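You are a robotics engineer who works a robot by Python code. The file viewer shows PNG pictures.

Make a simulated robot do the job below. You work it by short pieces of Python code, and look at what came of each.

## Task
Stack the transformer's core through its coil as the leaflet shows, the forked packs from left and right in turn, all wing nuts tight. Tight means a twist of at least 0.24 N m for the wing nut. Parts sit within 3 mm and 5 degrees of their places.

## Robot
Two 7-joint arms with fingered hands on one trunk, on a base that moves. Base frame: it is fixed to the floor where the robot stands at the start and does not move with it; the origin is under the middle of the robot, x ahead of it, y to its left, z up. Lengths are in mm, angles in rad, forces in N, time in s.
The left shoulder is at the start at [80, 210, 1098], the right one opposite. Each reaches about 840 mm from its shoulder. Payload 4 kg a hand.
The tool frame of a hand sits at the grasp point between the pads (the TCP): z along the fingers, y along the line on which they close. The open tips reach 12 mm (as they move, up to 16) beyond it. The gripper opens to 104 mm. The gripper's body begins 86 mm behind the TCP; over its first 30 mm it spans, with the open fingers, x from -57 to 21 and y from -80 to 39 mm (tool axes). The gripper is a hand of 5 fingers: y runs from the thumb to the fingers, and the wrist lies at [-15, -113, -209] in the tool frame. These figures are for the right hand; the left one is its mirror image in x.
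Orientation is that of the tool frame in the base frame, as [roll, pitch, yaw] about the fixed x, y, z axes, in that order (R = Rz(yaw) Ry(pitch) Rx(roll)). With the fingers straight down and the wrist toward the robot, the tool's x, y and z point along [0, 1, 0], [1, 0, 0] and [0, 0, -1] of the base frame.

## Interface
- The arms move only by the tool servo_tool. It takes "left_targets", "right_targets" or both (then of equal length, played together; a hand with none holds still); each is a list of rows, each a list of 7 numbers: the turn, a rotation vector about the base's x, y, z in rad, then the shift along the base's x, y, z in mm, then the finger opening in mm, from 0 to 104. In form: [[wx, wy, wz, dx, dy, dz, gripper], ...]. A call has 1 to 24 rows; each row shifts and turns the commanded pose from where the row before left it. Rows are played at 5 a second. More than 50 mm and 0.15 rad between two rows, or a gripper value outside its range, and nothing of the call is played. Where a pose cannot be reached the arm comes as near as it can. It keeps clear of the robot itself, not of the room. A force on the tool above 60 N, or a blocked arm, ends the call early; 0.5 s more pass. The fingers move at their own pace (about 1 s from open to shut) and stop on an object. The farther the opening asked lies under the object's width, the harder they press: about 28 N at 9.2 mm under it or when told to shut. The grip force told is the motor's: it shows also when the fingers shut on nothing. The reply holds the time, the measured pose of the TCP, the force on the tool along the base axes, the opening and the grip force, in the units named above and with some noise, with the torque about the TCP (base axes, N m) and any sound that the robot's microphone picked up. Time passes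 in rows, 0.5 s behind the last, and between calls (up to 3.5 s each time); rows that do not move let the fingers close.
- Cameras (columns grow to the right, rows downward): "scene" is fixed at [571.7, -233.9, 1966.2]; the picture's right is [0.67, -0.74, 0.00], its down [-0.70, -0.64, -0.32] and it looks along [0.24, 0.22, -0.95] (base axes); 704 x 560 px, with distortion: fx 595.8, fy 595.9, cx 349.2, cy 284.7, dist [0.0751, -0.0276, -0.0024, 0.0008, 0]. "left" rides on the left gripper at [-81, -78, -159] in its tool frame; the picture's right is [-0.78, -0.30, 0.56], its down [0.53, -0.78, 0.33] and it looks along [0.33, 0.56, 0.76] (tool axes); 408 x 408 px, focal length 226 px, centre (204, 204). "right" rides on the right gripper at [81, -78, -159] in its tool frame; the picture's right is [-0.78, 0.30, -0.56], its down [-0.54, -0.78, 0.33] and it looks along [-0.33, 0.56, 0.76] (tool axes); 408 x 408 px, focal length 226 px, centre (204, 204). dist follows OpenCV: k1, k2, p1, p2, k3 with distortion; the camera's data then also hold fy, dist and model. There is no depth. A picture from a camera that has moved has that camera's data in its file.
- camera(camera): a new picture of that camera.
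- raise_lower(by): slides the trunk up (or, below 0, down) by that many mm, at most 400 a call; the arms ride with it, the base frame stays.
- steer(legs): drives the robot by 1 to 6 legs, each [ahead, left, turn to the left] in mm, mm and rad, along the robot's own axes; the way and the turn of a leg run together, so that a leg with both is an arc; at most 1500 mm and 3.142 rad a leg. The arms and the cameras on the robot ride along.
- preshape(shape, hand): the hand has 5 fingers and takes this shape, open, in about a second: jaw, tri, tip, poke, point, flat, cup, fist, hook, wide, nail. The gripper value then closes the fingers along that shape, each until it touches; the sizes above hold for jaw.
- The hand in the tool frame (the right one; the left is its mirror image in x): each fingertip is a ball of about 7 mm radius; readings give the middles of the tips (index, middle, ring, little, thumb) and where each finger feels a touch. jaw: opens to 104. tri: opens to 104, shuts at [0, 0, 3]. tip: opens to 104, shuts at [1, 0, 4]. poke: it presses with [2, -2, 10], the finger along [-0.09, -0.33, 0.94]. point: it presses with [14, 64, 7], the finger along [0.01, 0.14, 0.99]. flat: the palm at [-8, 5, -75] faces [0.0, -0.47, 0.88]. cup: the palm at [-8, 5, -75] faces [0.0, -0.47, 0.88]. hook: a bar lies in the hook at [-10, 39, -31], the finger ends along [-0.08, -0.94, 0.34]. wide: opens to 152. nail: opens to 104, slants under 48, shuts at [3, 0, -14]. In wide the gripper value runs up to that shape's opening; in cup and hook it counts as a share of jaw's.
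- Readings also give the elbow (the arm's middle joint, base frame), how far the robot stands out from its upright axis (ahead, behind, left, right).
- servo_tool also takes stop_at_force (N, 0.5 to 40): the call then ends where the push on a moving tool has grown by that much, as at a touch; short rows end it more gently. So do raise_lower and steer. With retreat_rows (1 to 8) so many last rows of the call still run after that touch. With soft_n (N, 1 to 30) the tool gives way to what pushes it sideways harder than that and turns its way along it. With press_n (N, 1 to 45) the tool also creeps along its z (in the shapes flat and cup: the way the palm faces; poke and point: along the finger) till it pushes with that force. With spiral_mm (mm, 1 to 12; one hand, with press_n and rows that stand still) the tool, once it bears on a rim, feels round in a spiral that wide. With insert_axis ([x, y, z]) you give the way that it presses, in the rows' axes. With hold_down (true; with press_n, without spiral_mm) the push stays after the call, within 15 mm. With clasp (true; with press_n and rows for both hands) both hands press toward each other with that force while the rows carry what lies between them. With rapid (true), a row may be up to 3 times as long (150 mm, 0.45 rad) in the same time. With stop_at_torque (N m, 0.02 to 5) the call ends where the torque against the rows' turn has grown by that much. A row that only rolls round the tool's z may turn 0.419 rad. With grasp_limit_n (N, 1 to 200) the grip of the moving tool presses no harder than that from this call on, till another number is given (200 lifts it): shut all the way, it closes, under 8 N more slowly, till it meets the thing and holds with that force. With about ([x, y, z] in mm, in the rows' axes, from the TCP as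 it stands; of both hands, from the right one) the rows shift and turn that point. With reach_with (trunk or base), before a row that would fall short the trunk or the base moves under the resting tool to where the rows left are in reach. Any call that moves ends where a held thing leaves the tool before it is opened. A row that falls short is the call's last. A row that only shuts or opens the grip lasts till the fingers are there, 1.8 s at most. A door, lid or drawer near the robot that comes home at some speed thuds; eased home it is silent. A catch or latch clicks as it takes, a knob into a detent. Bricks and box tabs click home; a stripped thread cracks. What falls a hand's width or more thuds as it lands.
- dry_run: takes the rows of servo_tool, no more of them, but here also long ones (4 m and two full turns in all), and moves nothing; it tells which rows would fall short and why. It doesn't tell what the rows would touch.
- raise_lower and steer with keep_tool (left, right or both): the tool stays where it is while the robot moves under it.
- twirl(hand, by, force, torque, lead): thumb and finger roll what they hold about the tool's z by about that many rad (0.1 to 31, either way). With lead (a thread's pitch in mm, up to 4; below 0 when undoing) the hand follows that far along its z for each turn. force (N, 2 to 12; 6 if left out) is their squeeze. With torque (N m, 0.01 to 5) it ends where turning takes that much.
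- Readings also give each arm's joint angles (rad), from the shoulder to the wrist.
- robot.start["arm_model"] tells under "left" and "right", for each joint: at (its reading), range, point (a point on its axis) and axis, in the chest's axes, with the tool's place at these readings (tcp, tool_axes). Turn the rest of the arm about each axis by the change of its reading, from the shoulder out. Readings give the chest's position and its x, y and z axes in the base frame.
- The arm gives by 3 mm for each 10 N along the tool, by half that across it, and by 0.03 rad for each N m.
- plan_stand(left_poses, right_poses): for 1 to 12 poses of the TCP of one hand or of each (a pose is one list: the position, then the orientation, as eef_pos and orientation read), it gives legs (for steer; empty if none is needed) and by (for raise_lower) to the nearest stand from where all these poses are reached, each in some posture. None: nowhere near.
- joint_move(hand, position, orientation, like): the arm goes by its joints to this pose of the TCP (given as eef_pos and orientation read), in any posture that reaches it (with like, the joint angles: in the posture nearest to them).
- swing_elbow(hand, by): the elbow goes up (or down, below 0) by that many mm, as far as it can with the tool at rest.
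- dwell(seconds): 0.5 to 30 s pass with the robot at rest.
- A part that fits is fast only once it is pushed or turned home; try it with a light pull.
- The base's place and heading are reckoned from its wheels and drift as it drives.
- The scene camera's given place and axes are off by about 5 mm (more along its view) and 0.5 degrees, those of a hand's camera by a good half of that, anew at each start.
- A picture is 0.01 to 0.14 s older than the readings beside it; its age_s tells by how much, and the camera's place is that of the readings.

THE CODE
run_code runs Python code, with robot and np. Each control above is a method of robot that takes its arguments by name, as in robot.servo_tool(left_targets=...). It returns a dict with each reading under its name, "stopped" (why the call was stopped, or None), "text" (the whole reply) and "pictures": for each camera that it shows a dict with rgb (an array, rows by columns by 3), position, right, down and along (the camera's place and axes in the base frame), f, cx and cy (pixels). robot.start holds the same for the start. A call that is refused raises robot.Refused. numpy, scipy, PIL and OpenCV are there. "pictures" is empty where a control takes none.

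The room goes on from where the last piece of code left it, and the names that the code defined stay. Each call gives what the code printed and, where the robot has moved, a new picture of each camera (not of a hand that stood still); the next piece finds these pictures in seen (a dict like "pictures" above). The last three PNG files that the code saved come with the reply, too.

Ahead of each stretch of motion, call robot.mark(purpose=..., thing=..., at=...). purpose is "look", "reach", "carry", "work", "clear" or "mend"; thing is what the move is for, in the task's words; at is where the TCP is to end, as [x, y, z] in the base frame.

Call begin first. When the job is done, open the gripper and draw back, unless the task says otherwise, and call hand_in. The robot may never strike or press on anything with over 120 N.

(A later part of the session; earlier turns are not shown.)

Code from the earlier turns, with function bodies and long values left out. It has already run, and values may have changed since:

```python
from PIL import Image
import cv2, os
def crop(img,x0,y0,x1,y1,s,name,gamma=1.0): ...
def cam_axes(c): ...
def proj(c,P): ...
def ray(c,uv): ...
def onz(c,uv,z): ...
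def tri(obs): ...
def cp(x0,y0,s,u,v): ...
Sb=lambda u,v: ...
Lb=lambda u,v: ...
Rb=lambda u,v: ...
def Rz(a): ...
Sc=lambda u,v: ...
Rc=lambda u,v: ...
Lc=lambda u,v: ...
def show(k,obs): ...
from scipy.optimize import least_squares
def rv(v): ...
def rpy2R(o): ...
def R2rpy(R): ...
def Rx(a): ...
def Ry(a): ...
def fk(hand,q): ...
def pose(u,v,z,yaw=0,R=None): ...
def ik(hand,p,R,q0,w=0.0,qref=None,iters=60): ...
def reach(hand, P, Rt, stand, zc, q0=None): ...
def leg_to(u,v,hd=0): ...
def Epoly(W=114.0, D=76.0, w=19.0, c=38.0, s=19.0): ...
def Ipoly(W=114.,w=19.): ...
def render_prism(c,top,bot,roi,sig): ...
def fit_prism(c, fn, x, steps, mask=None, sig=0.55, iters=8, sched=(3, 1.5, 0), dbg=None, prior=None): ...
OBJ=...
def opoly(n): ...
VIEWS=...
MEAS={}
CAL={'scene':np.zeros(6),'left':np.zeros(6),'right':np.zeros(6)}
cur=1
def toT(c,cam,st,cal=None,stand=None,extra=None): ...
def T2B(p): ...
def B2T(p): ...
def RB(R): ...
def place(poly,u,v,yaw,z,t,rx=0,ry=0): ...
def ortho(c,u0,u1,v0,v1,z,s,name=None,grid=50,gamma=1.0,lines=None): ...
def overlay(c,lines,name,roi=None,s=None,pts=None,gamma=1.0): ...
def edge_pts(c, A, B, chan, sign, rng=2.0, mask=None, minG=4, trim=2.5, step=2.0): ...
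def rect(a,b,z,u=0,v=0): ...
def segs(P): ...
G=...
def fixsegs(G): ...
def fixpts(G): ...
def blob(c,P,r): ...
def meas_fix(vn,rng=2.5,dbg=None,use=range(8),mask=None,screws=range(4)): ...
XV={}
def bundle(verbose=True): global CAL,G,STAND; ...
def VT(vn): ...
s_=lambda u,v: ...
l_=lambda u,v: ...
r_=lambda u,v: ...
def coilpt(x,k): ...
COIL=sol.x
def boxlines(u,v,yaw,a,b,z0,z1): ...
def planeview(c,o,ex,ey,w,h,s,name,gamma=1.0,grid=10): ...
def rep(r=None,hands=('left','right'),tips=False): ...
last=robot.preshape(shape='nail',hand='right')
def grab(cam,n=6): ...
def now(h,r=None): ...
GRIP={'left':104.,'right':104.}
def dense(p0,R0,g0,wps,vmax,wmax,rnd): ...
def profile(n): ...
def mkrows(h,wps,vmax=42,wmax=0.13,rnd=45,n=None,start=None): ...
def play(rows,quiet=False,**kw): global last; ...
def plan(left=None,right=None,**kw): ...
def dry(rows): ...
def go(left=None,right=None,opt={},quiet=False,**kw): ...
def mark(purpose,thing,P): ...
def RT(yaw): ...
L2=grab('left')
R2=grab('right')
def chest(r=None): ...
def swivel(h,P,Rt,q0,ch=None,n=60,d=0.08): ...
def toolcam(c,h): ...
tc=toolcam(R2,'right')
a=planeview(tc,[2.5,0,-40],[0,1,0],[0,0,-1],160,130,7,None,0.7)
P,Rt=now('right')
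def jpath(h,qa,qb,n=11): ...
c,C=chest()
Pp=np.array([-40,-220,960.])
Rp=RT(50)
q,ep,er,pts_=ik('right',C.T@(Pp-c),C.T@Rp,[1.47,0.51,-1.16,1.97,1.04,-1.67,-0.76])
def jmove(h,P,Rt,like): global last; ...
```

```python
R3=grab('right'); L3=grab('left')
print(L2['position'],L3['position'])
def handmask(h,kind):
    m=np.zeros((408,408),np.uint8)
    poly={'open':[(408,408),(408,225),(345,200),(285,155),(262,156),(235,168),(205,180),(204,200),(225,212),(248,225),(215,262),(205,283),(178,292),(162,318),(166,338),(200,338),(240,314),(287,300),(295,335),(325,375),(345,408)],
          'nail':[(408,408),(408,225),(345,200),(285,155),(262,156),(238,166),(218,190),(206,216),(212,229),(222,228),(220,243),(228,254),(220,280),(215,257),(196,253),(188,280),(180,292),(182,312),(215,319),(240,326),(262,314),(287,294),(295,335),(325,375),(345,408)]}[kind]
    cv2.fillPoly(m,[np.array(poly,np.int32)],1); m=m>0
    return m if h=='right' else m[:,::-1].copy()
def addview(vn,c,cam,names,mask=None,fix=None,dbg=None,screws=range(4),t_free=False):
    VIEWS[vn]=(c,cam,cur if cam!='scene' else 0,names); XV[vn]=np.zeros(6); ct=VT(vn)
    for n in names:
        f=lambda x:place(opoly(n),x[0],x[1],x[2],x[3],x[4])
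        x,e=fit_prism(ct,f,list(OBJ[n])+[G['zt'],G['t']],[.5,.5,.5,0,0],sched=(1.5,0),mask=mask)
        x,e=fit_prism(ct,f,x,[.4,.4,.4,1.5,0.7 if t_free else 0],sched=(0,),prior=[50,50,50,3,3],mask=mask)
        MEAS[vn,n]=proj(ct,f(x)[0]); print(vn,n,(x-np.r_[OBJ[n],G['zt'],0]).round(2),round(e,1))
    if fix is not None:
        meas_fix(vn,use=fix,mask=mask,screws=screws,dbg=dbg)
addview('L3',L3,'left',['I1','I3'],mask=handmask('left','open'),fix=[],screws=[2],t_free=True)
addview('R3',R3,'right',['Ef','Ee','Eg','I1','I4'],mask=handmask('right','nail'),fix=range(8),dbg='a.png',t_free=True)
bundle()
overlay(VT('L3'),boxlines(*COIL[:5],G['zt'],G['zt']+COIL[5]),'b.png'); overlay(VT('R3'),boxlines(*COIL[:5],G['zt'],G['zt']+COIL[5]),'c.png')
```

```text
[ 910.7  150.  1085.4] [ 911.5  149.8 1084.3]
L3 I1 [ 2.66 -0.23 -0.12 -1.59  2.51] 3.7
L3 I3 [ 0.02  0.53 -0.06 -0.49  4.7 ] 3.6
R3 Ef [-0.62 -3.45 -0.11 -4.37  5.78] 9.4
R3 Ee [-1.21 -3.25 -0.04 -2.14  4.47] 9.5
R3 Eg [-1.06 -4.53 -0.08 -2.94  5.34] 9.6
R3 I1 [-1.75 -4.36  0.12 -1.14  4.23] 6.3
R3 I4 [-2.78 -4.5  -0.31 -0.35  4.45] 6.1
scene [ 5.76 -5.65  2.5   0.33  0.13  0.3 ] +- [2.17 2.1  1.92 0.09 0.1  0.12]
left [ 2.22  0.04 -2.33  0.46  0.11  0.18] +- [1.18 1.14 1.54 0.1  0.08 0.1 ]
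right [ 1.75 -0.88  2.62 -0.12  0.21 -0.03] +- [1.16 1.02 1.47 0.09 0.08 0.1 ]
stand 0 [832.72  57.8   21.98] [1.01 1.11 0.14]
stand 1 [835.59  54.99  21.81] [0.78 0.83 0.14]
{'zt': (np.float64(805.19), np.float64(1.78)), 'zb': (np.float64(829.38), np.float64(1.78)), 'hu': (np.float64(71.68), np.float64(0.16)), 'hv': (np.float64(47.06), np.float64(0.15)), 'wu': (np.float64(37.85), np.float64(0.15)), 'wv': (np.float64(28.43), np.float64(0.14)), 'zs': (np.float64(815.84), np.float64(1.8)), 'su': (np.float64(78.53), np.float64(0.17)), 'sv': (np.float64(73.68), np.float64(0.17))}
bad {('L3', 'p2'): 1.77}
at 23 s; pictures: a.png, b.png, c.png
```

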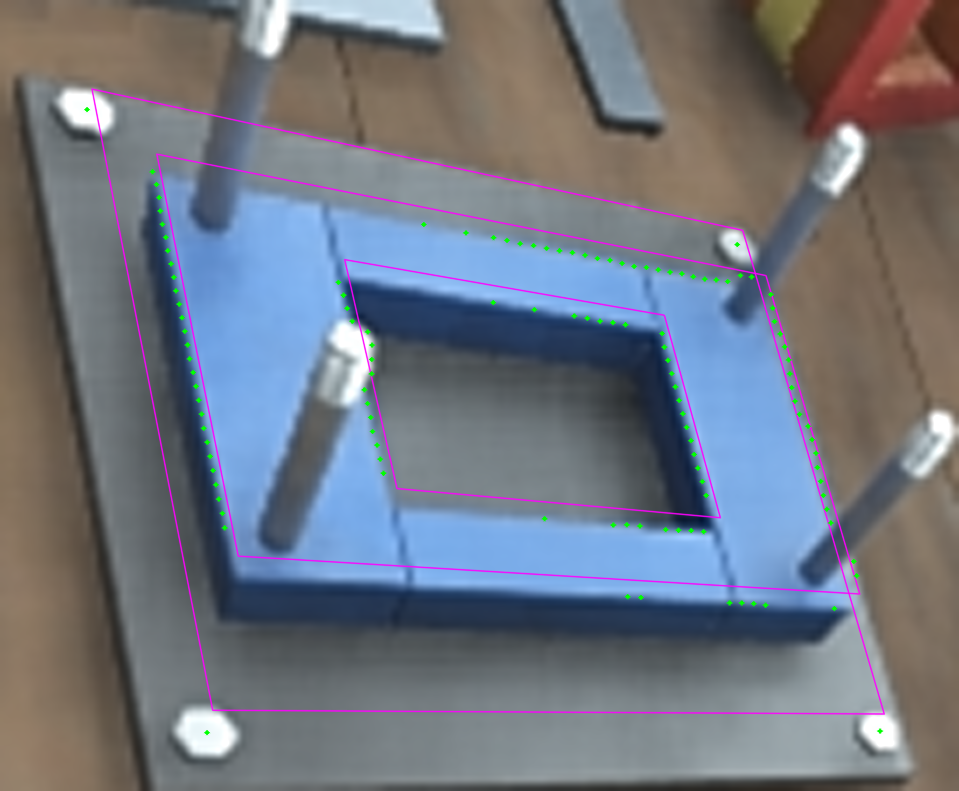

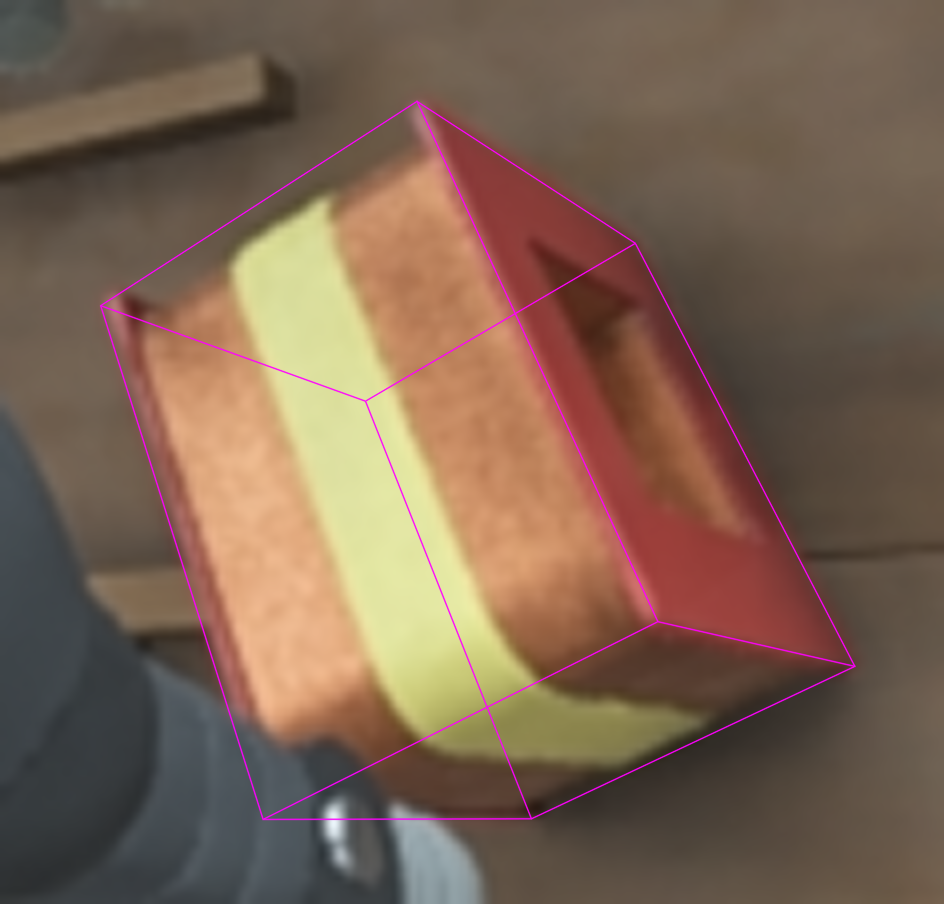

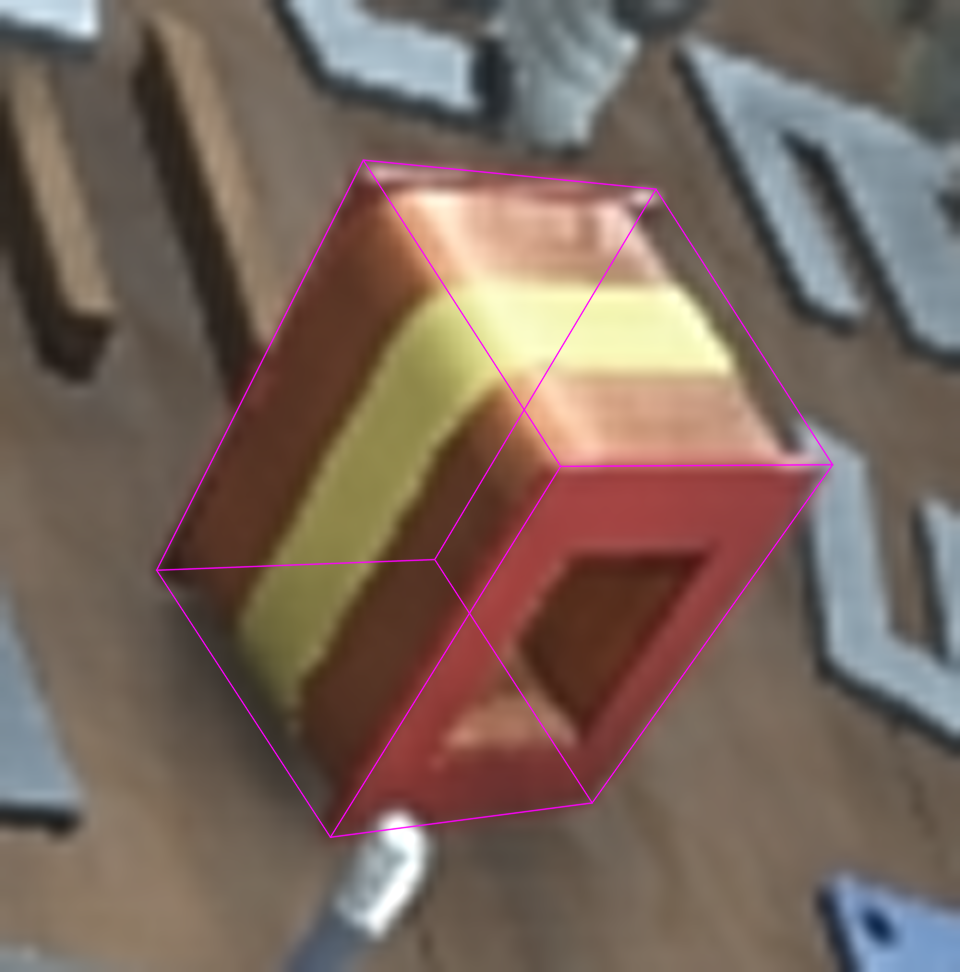

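```python
G['t']=5.2
cg=np.array([COIL[0],COIL[1],0])+Rz(np.radians(21.6))@[0,-6,0]
def hold(h,g,n=1,quiet=False,**kw):
    return play({h:[[0,0,0,0,0,0,float(g)]]*n},quiet=quiet,**kw)
mark('reach','coil',cg+[0,0,865])
go(left=[(cg+[0,0,865],RT(21.6),90)],vmax=25)
hold('left',58,2); rep(hands=['left'],tips=True)
```

```text
left T [149.5 166.2 863.7] rpy [ 0.1  0.1 21.5] F [ 0.8  0.1 -0.6] M [ 0.01  0.02 -0.05] w 91.1 gf 0.0 q [ 0.33  0.67 -1.03  1.3   0.01 -1.33  1.06] elb [-199.  327. 1028.]
t 23.9 chest z 1270.4 stopped: None ["left joints allow a turn about the tool's z of: [2.269, -1.396]"]
left T [149.5 166.1 864.2] rpy [ 0.1  0.1 21.5] F [ 0.1 -0.1 -0.2] M [-0.01  0.   -0.02] w 56.7 gf 0.0 q [ 0.33  0.67 -1.03  1.3   0.01 -1.33  1.06] elb [-199.  327. 1028.]
t 25.2 chest z 1270.4 stopped: None ['left_mean force: [-0.26, 0.15, -0.1]', 'right_mean force: [0.18, 0.26, -0.02]', "left joints allow a turn about the tool's z of: [2.269, -1.396]"]
left T [149.5 166.1 864.2] rpy [ 0.1  0.1 21.5] F [ 0.1 -0.1 -0.2] M [-0.01  0.   -0.02] w 56.7 gf 0.0 q [ 0.33  0.67 -1.03  1.3   0.01 -1.33  1.06] elb [-199.  327. 1028.]
   tips [[-6.4, 35.9, 3.3], [11.0, 35.7, 3.9], [26.8, 36.6, 0.4], [41.2, 36.3, -10.8], [0.3, -36.2, 2.7]]
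t 25.2 chest z 1270.4 stopped: None ['left_mean force: [-0.26, 0.15, -0.1]', 'right_mean force: [0.18, 0.26, -0.02]', "left joints allow a turn about the tool's z of: [2.269, -1.396]"]
at 25 s; pictures: scene, left
```

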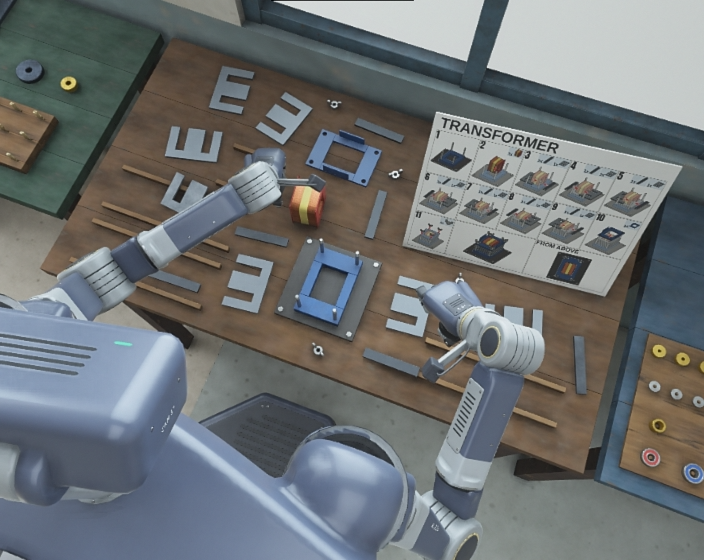

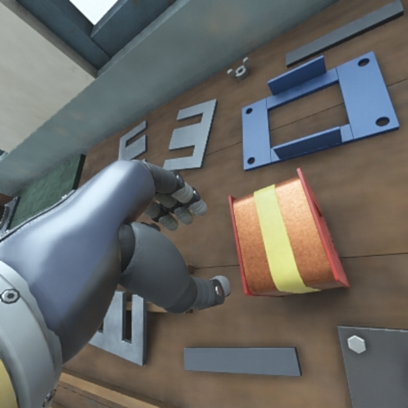

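```python
print(last['text'])
L4=grab('left'); R4=grab('right'); S4=grab('scene')
def CT(c,cam): return toT(c,cam,cur if cam!='scene' else 0)
crop(L4['rgb'],120,130,370,330,5,'a.png',0.8)
crop(R4['rgb'],120,0,290,150,7,'b.png',0.8)
ortho(CT(S4,'scene'),0,300,-50,300,G['zt']+77,3.5,'c.png')
```

```text
clock: 25.2
left_eef_pos: [912.7, 264.7, 864.2]
left_orientation: [-3.139, -0.001, 2.326]
left_ft_force: [0.1, -0.1, -0.2]
left_mean force: [-0.26, 0.15, -0.1]
left_moment: [-0.01, 0.0, -0.02]
left_gripper_width: 56.7
left_gripper_force: 0.0
left_shape: jaw
left_fingertips: [[-6.4, 35.9, 3.3], [11.0, 35.7, 3.9], [26.8, 36.6, 0.4], [41.2, 36.3, -10.8], [0.3, -36.2, 2.7]]
left_joint angles: [0.332, 0.674, -1.033, 1.299, 0.01, -1.333, 1.063]
left_elbow: [529.3, 284.3, 1027.8]
right_eef_pos: [876.4, -163.2, 958.5]
right_orientation: [3.138, -0.002, 2.816]
right_ft_force: [-0.2, 0.0, 0.0]
right_mean force: [0.18, 0.26, -0.02]
right_moment: [0.03, -0.01, 0.01]
right_gripper_width: 29.8
right_gripper_force: 0.1
right_shape: nail
right_fingertips: [[2.4, 23.0, -14.6], [-9.7, -4.0, -47.3], [-25.1, -6.1, -55.2], [-35.8, -7.0, -61.3], [2.5, -23.0, -14.8]]
right_joint angles: [1.487, 0.553, -1.211, 1.939, 1.08, -1.614, -0.745]
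right_elbow: [620.0, -381.0, 1007.9]
left joints allow a turn about the tool's z of: [2.269, -1.396]
trunk travel left (down, up): [-643.0, 197.0]
robot x, y, heading: [415.4, -68.7, 0.383]
stands out: [650.0, 270.0, 359.0, 431.0]
chest position: [416.7, -68.7, 1270.4]
chest axes: [[0.9274, 0.374, -0.0022], [-0.374, 0.9274, 0.0006], [0.0023, 0.0003, 1.0]]
at 25 s; pictures: a.png, b.png, c.png
```

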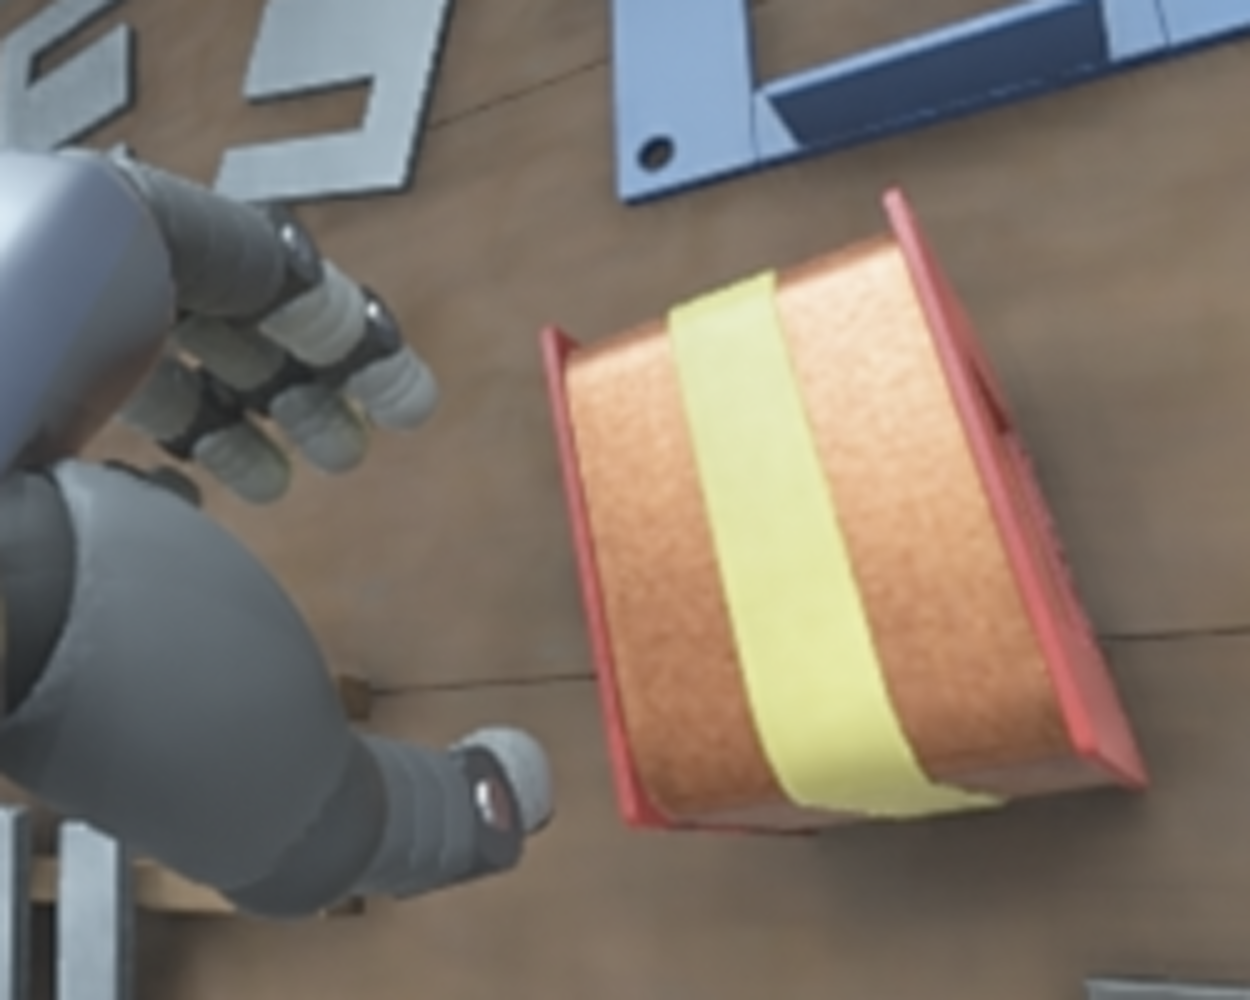

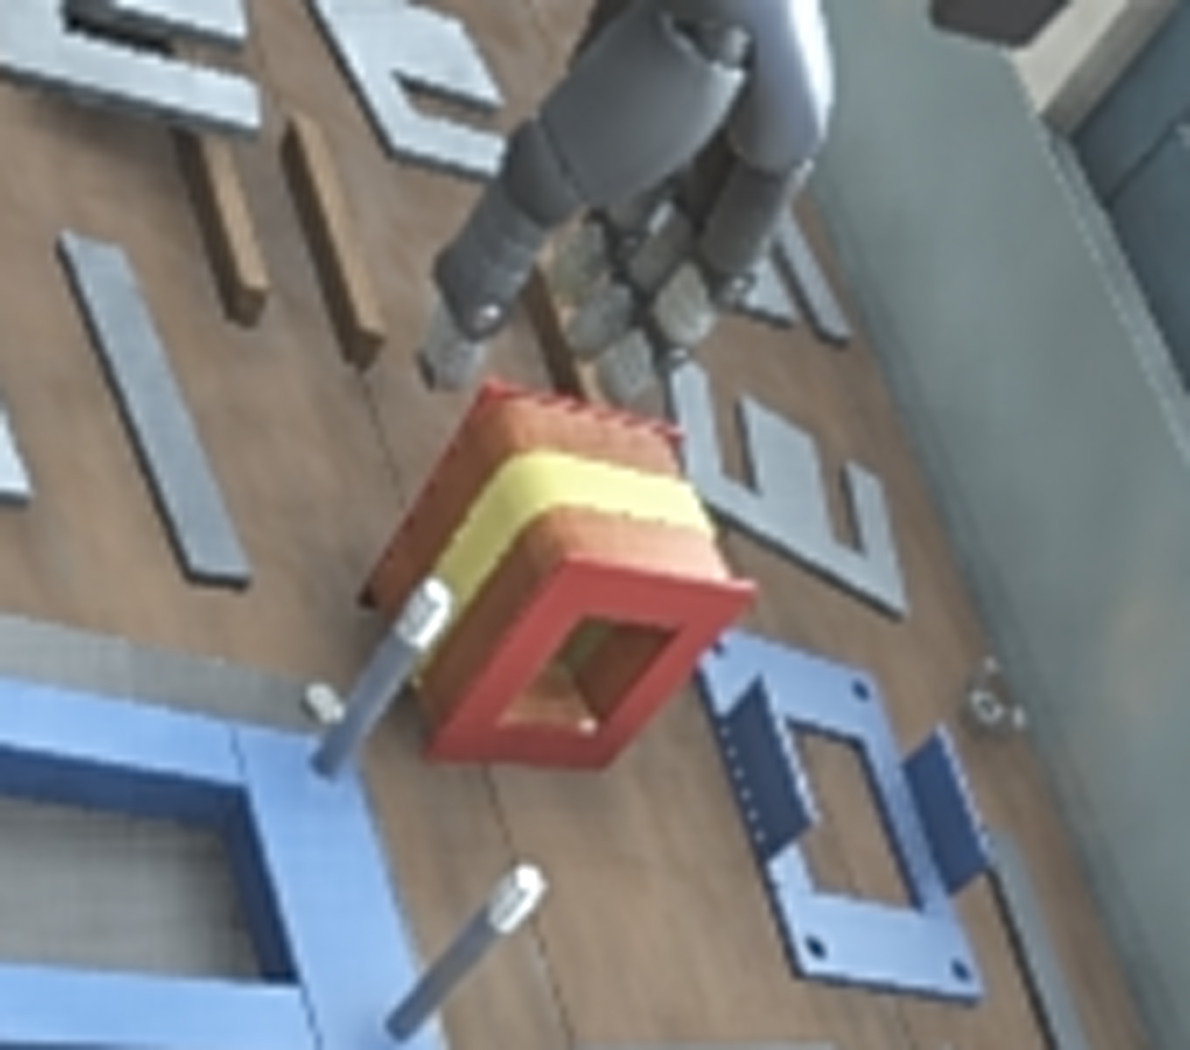

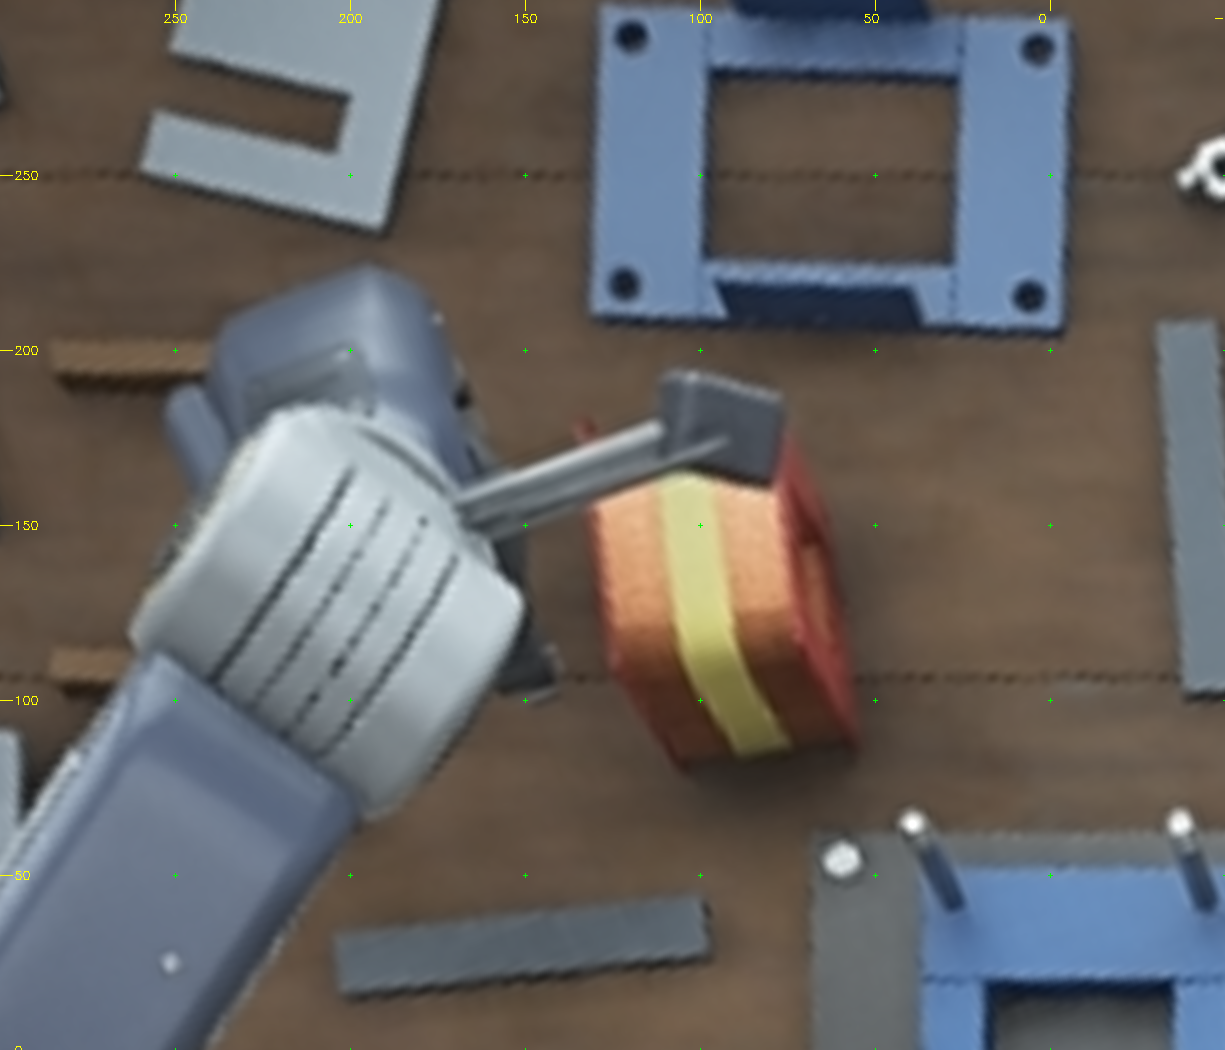

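```python
l_=lambda u,v:cp(120,130,5,u,v); r_=lambda u,v:cp(120,0,7,u,v)
cl4,cr4=CT(L4,'left'),CT(R4,'right')
obs=[(cl4,l_(540,328),(1,1,1)),(cl4,l_(897,184),(1,-1,1)),(cl4,l_(622,827),(-1,1,1)),(cl4,l_(1095,748),(-1,-1,1)),(cl4,l_(1149,787),(-1,-1,0)),
(cr4,r_(487,380),(-1,1,1)),(cr4,r_(682,430),(1,1,1)),(cr4,r_(568,560),(-1,-1,1)),(cr4,r_(757,586),(1,-1,1)),(cr4,r_(425,758),(-1,-1,0)),(cr4,r_(605,771),(1,-1,0)),(cr4,r_(358,600),(-1,1,0))]
def coilpt6(x,k): return Rz(np.radians(x[2]))@Ry(np.radians(x[7]))@Rx(np.radians(x[6]))@np.array([k[0]*x[3],k[1]*x[4],k[2]*x[5]])+[x[0],x[1],x[8]]
sol=least_squares(lambda x:np.concatenate([proj(c,coilpt6(x,k))-p for c,p,k in obs]),[150,103,7,36,27.8,77,0,0,806]); print(sol.x.round(1),sol.fun.round(1))
sol=least_squares(lambda x:np.concatenate([proj(c,coilpt(x,k))-p for c,p,k in obs]),[150,103,7,36,27.8,77]); print(sol.x.round(1),sol.fun.round(1)); COIL=sol.x
cl=boxlines(*COIL[:5],G['zt'],G['zt']+COIL[5])
overlay(cl4,cl,'a.png'); overlay(cr4,cl,'b.png'); overlay(CT(S4,'scene'),cl,'c.png')
```

```text
[148.2 101.8   7.8  36.7  27.6  77.9  -0.1   0.3 803.5] [-0.2  0.2 -0.4  0.5  0.  -0.3  0.2  0.3 -0.   0.1  0.3 -0.   0.6  0.2  0.4 -0.1  0.7  0.9  0.1  0.3  0.5  0.  -0.2  0. ]
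[148.3 101.8   7.8  36.6  27.6  76.7] [-0.2  0.2 -0.2  0.6  0.2 -0.2  0.5  0.6 -0.4 -0.3  0.5 -0.1  0.7 -0.   0.4 -0.2  0.8  0.7  0.5 -0.2  0.9 -0.5  0.3 -0.5]
at 25 s; pictures: a.png, b.png, c.png
```

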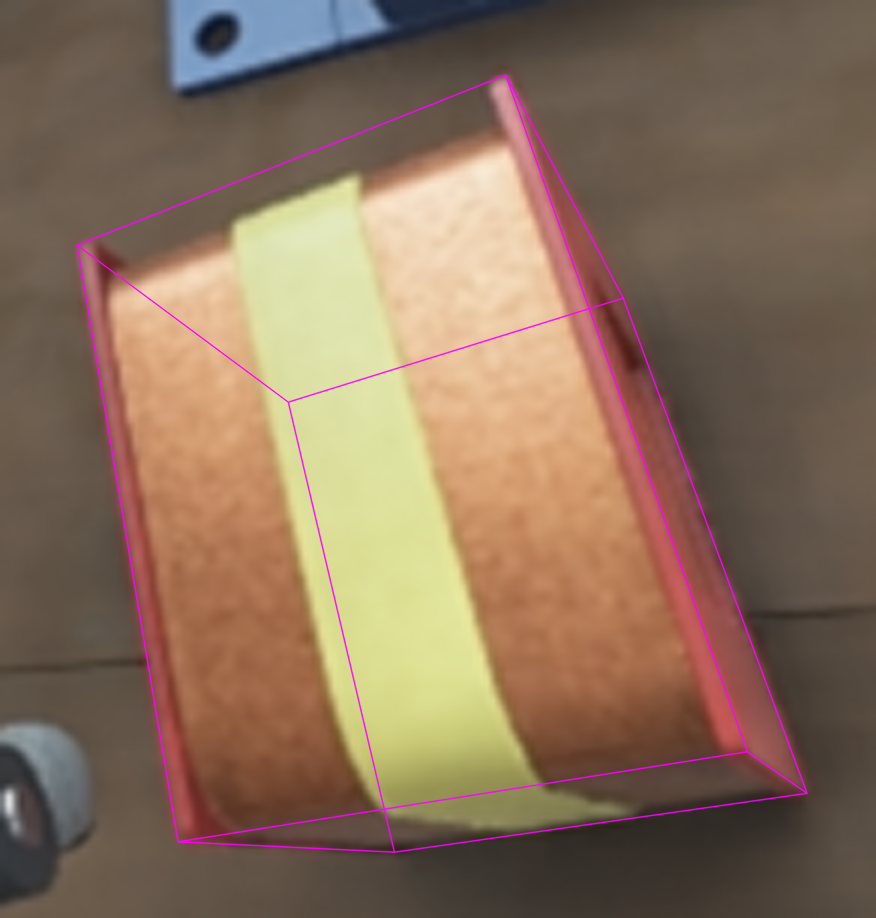

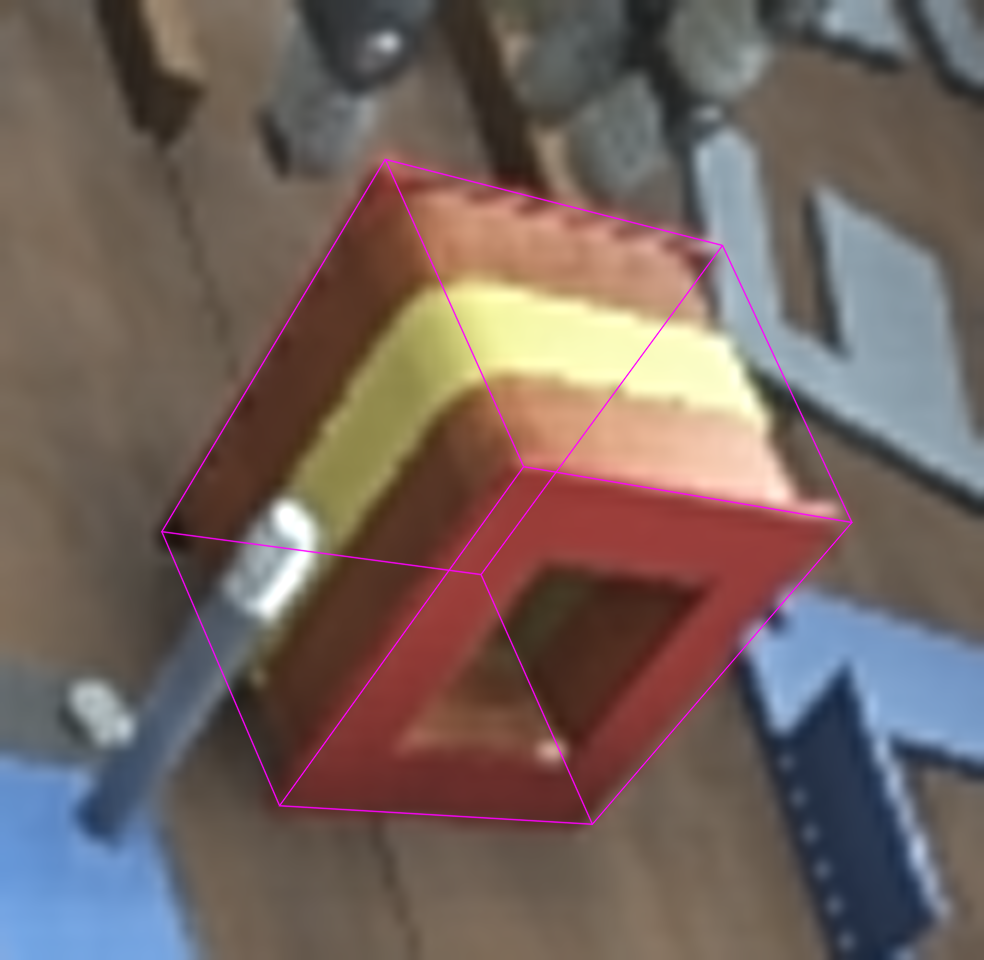

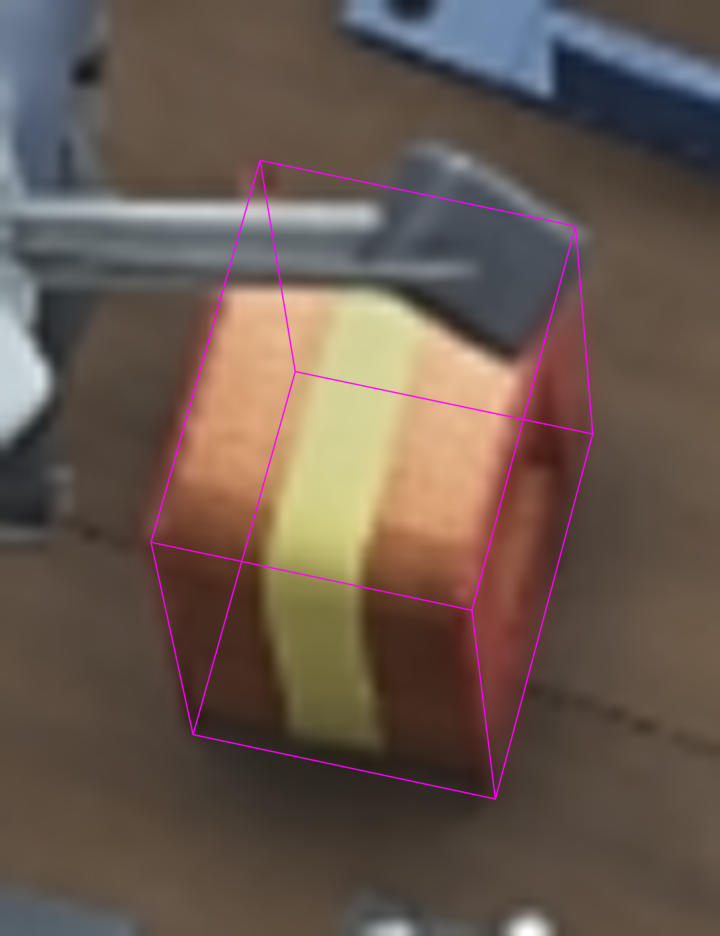

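```python
mark('mend','coil',[148.3,101.8,863])
last=robot.preshape(shape='tri',hand='left'); GRIP['left']=104; rep(hands=['left'],tips=True)
```

```text
left T [149.4 166.1 864.2] rpy [ 0.1  0.1 21.5] F [ 0.4 -0.1 -0.7] M [0.01 0.04 0.01] w 99.3 gf 0.1 q [ 0.33  0.67 -1.03  1.3   0.01 -1.33  1.06] elb [-199.  327. 1028.]
   tips [[-8.9, 60.1, 3.1], [9.3, 58.8, 3.8], [24.8, -8.1, -50.8], [35.3, -9.6, -56.3], [0.1, -59.2, 2.1]]
t 26.1 chest z 1270.4 stopped: None []
at 26 s; pictures: scene, left
```

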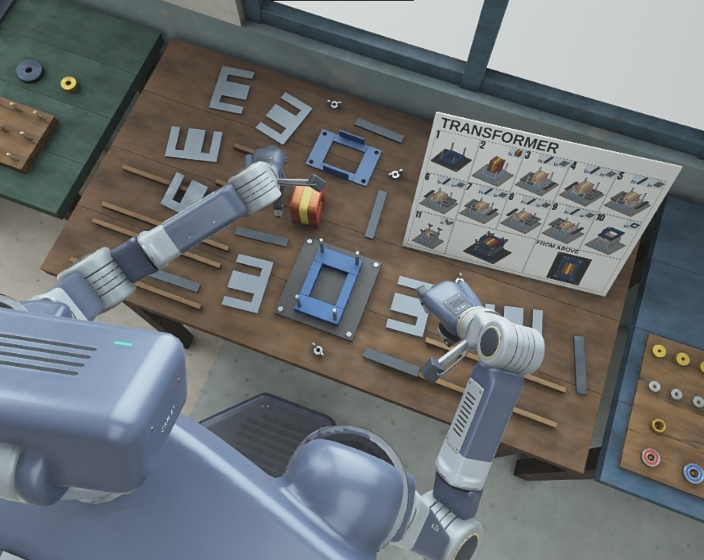

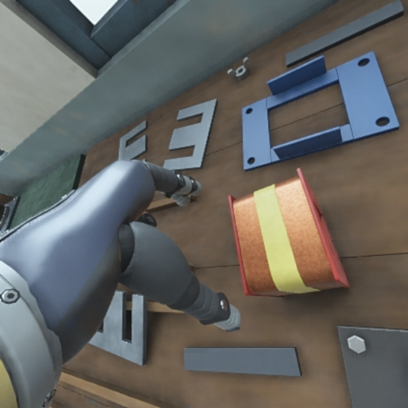

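```python
go(left=[([148.3,101.8,861],RT(7.8),104)],vmax=25)
La=last['pictures']['left']
hold('left',55,1,grasp_limit_n=7); rep(hands=['left'],tips=True)
overlay(CT(La,'left'),cl,'a.png',roi=(100,120,300,340))
```

```text
left T [146.8 103.  860.8] rpy [0.1 0.1 8. ] F [-0.2 -0.8 -0.2] M [-0.06  0.02  0.04] w 103.5 gf 0.1 q [ 0.24  0.71 -1.07  1.26  0.09 -1.24  0.96] elb [-179.  312. 1032.]
t 27.8 chest z 1270.6 stopped: None ["left joints allow a turn about the tool's z of: [2.094, -1.396]"]
Traceback (most recent call last):
  File "code28", line 3, in <module>
    La=last['pictures']['left']
       ~~~~~~~~~~~~~~~~^^^^^^^^
KeyError: 'left'
at 28 s; pictures: scene, left
```

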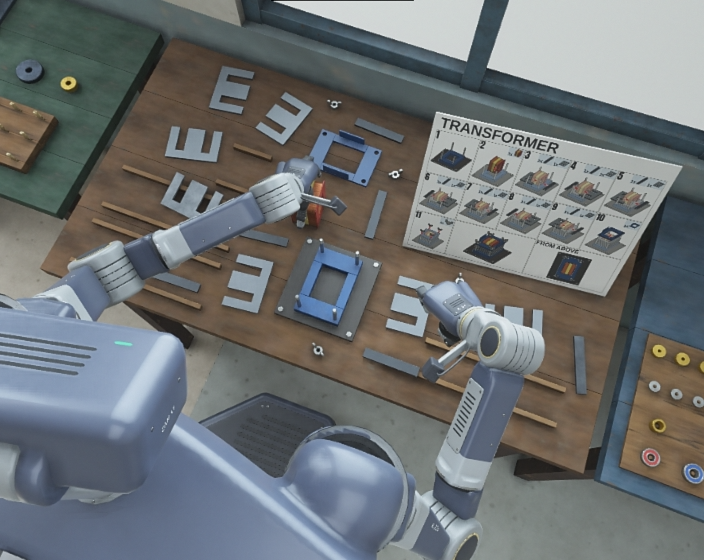

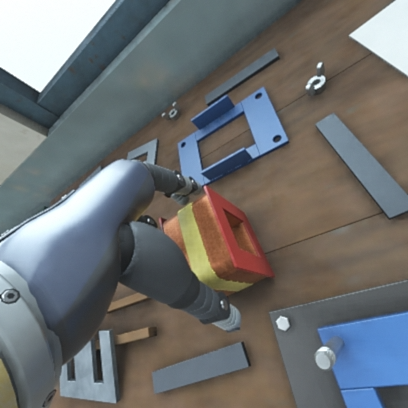

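```python
hold('left',55,1,grasp_limit_n=7); rep(hands=['left'],tips=True)
L5=grab('left'); R5=grab('right')
overlay(CT(L5,'left'),cl,'a.png',roi=(100,120,300,340)); overlay(CT(R5,'right'),cl,'b.png',roi=(130,0,280,140))
```

```text
left T [146.9 103.3 860.9] rpy [0.1 0.2 8.1] F [0.4 0.6 0.6] M [ 0.01  0.07 -0.01] w 74.0 gf 7.5 q [ 0.24  0.71 -1.07  1.26  0.09 -1.24  0.96] elb [-176.  315. 1031.]
t 29.1 chest z 1270.6 stopped: None ['left_mean force: [0.44, 0.22, 0.0]', 'left_touch: [[-8.9, 37.9, 3.6], [8.7, 38.3, 3.7], -, -, [0.1, -37.2, 3.2]]', 'right_mean force: [0.09, 0.01, 0.13]', "left joints allow a turn about the tool's z of: [2.094, -1.396]"]
left T [146.9 103.3 860.9] rpy [0.1 0.2 8.1] F [0.4 0.6 0.6] M [ 0.01  0.07 -0.01] w 74.0 gf 7.5 q [ 0.24  0.71 -1.07  1.26  0.09 -1.24  0.96] elb [-176.  315. 1031.]
   tips [[-8.7, 43.4, 4.2], [9.1, 43.3, 4.2], [25.3, -6.5, -59.9], [35.6, -7.7, -66.2], [0.1, -42.4, 4.2]]
t 29.1 chest z 1270.6 stopped: None ['left_mean force: [0.44, 0.22, 0.0]', 'left_touch: [[-8.9, 37.9, 3.6], [8.7, 38.3, 3.7], -, -, [0.1, -37.2, 3.2]]', 'right_mean force: [0.09, 0.01, 0.13]', "left joints allow a turn about the tool's z of: [2.094, -1.396]"]
at 29 s; pictures: scene, left, a.png, b.png
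```

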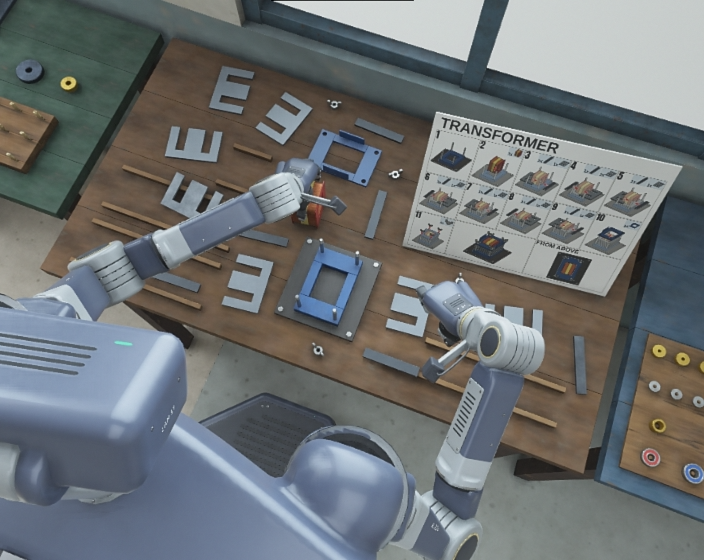

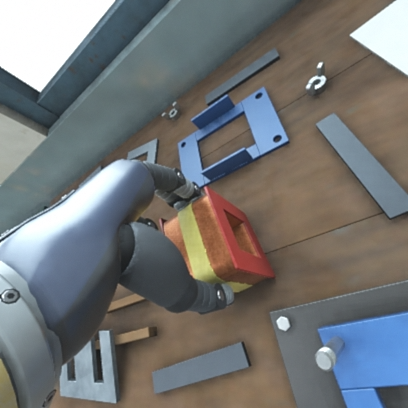

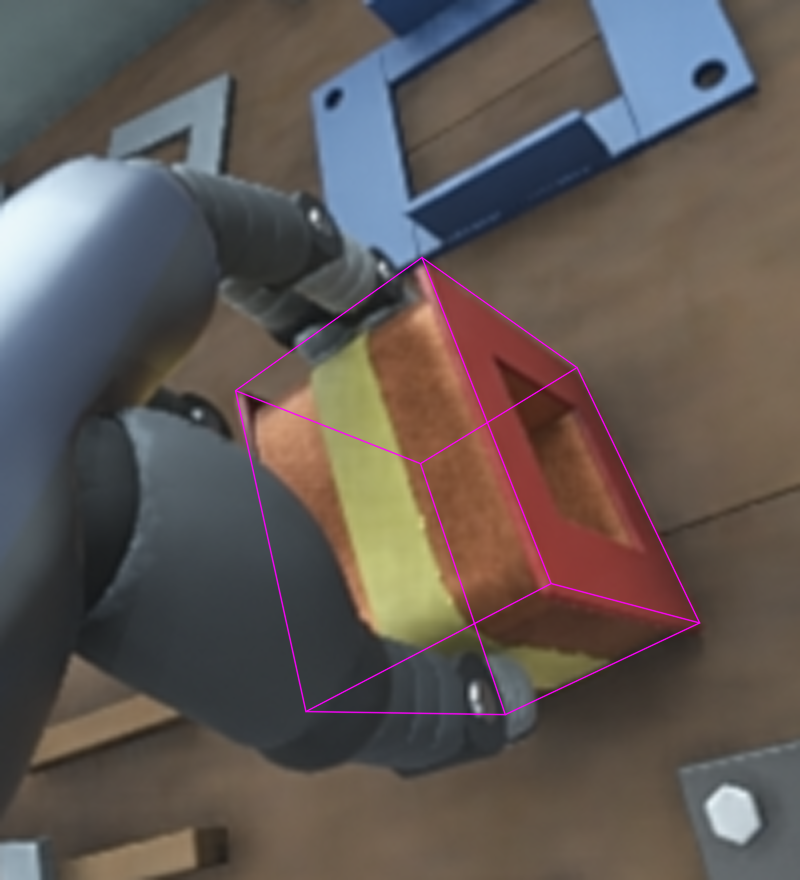

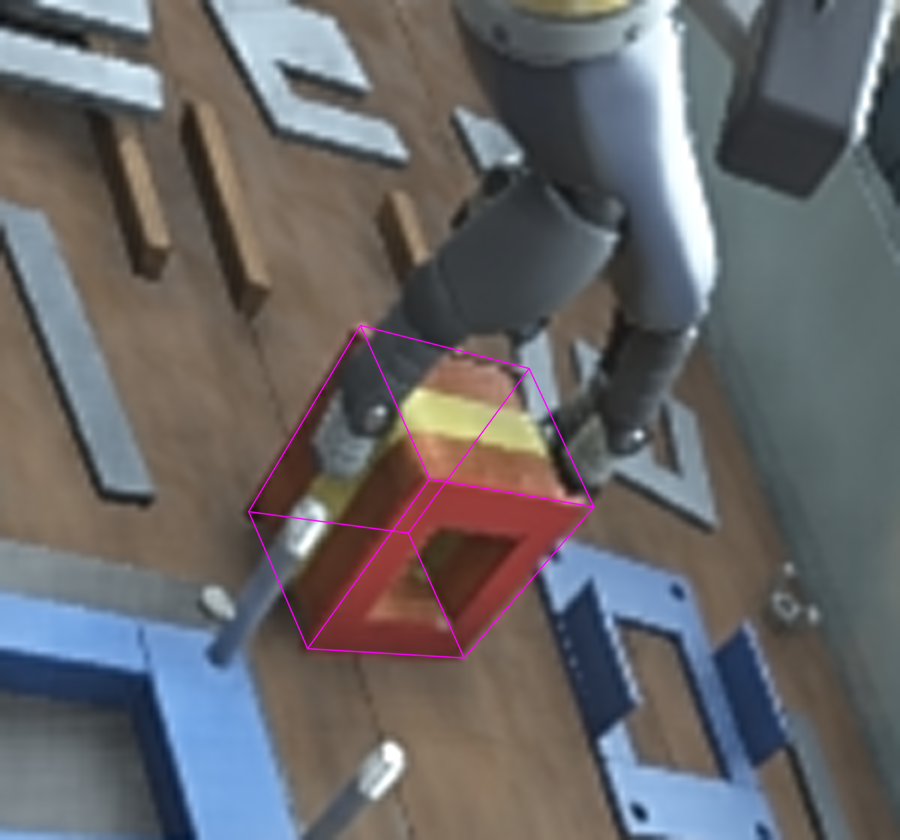

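```python
mark('carry','coil',[0,0,869])
play({'left':[[0,0,0,0,0,0,55],[0,0,0,0,0,0,55],[0,0,0,0,0,5,55],[0,0,0,0,0,8,55],[0,0,0,0,0,7,55],[0,0,0,0,0,0,55],[0,0,0,0,0,0,55]]},grasp_limit_n=14); print(last['left_fingertips'])
```

```text
left T [147.6 102.5 882.9] rpy [ 0.2 -0.   8.1] F [-0.5  0.5 -8.2] M [ 0.02  0.01 -0.01] w 72.2 gf 13.6 q [ 0.24  0.73 -1.06  1.31  0.1  -1.3   0.95] elb [-176.  314. 1037.]
t 30.6 chest z 1269.7 stopped: None ['left_mean force: [-0.33, 0.14, -8.15]', 'left_touch: [[-8.6, 37.9, 3.6], [9.3, 37.6, 3.5], -, -, [0.2, -36.9, 2.8]]', 'right_mean force: [-0.14, 0.23, -0.05]', "left joints allow a turn about the tool's z of: [2.094, -1.571]"]
[[-8.5, 42.5, 3.0], [9.1, 43.3, 4.2], [24.7, -5.4, -65.0], [36.5, -5.2, -71.4], [0.1, -42.4, 4.2]]
at 31 s; pictures: scene, left
```

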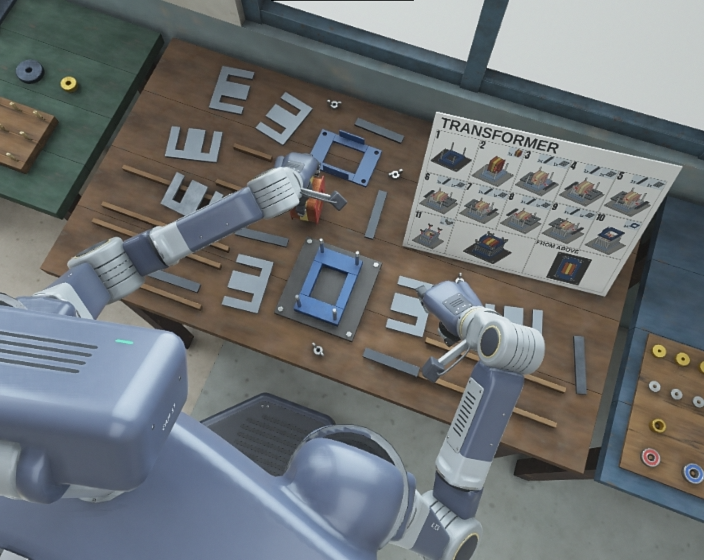

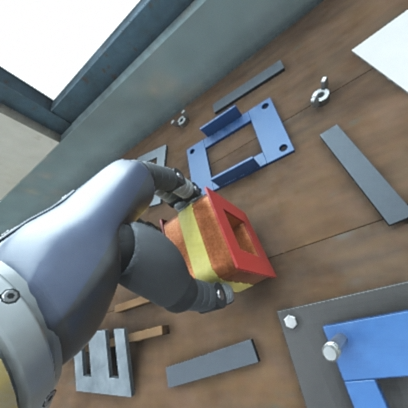

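```python
rows=plan(left=[([147.6,102.5,962],None,None),([0,1.5,962],RT(0.3),None),([0,1.5,894],None,None)],vmax=28,rnd=22)
dry(rows)
play(rows,grasp_limit_n=18); print(last['left_fingertips'])
L6=grab('left'); R6=grab('right')
def coil_in(c): return None
cl0=boxlines(0,0,0,36.7,27.6,837,915)+[rect(G['wu'],G['wv'],G['zb'])]
overlay(CT(L6,'left'),cl0,'a.png'); overlay(CT(R6,'right'),cl0,'b.png')
```

```text
13 rows; dry: every row is in reach
left fingertips at the last pose, as now bent (base frame): [[877.0, 65.0, 888.0], [871.0, 81.0, 888.0], [821.0, 77.0, 957.0], [816.0, 89.0, 963.0], [796.0, 40.0, 888.0]]
left T [ -0.2   0.2 893.7] rpy [0.1 0.  0.3] F [ 0.4  0.2 -7.6] M [-0.01 -0.02 -0.02] w 69.7 gf 17.6 q [ 0.12  0.57 -1.26  1.66 -0.05 -1.57  1.16] elb [-203.  287. 1014.]
t 33.7 chest z 1270.6 stopped: None ['left_touch: [[-8.8, 38.0, 5.2], [8.7, 37.8, 3.4], -, -, [0.7, -36.0, 3.6]]', "left joints allow a turn about the tool's z of: [3.84, -0.873]"]
[[-7.9, 42.9, 3.7], [9.1, 43.3, 4.2], [25.6, -3.6, -65.5], [36.5, -5.2, -71.4], [0.4, -41.3, 3.7]]
at 34 s; pictures: scene, left, a.png, b.png
```

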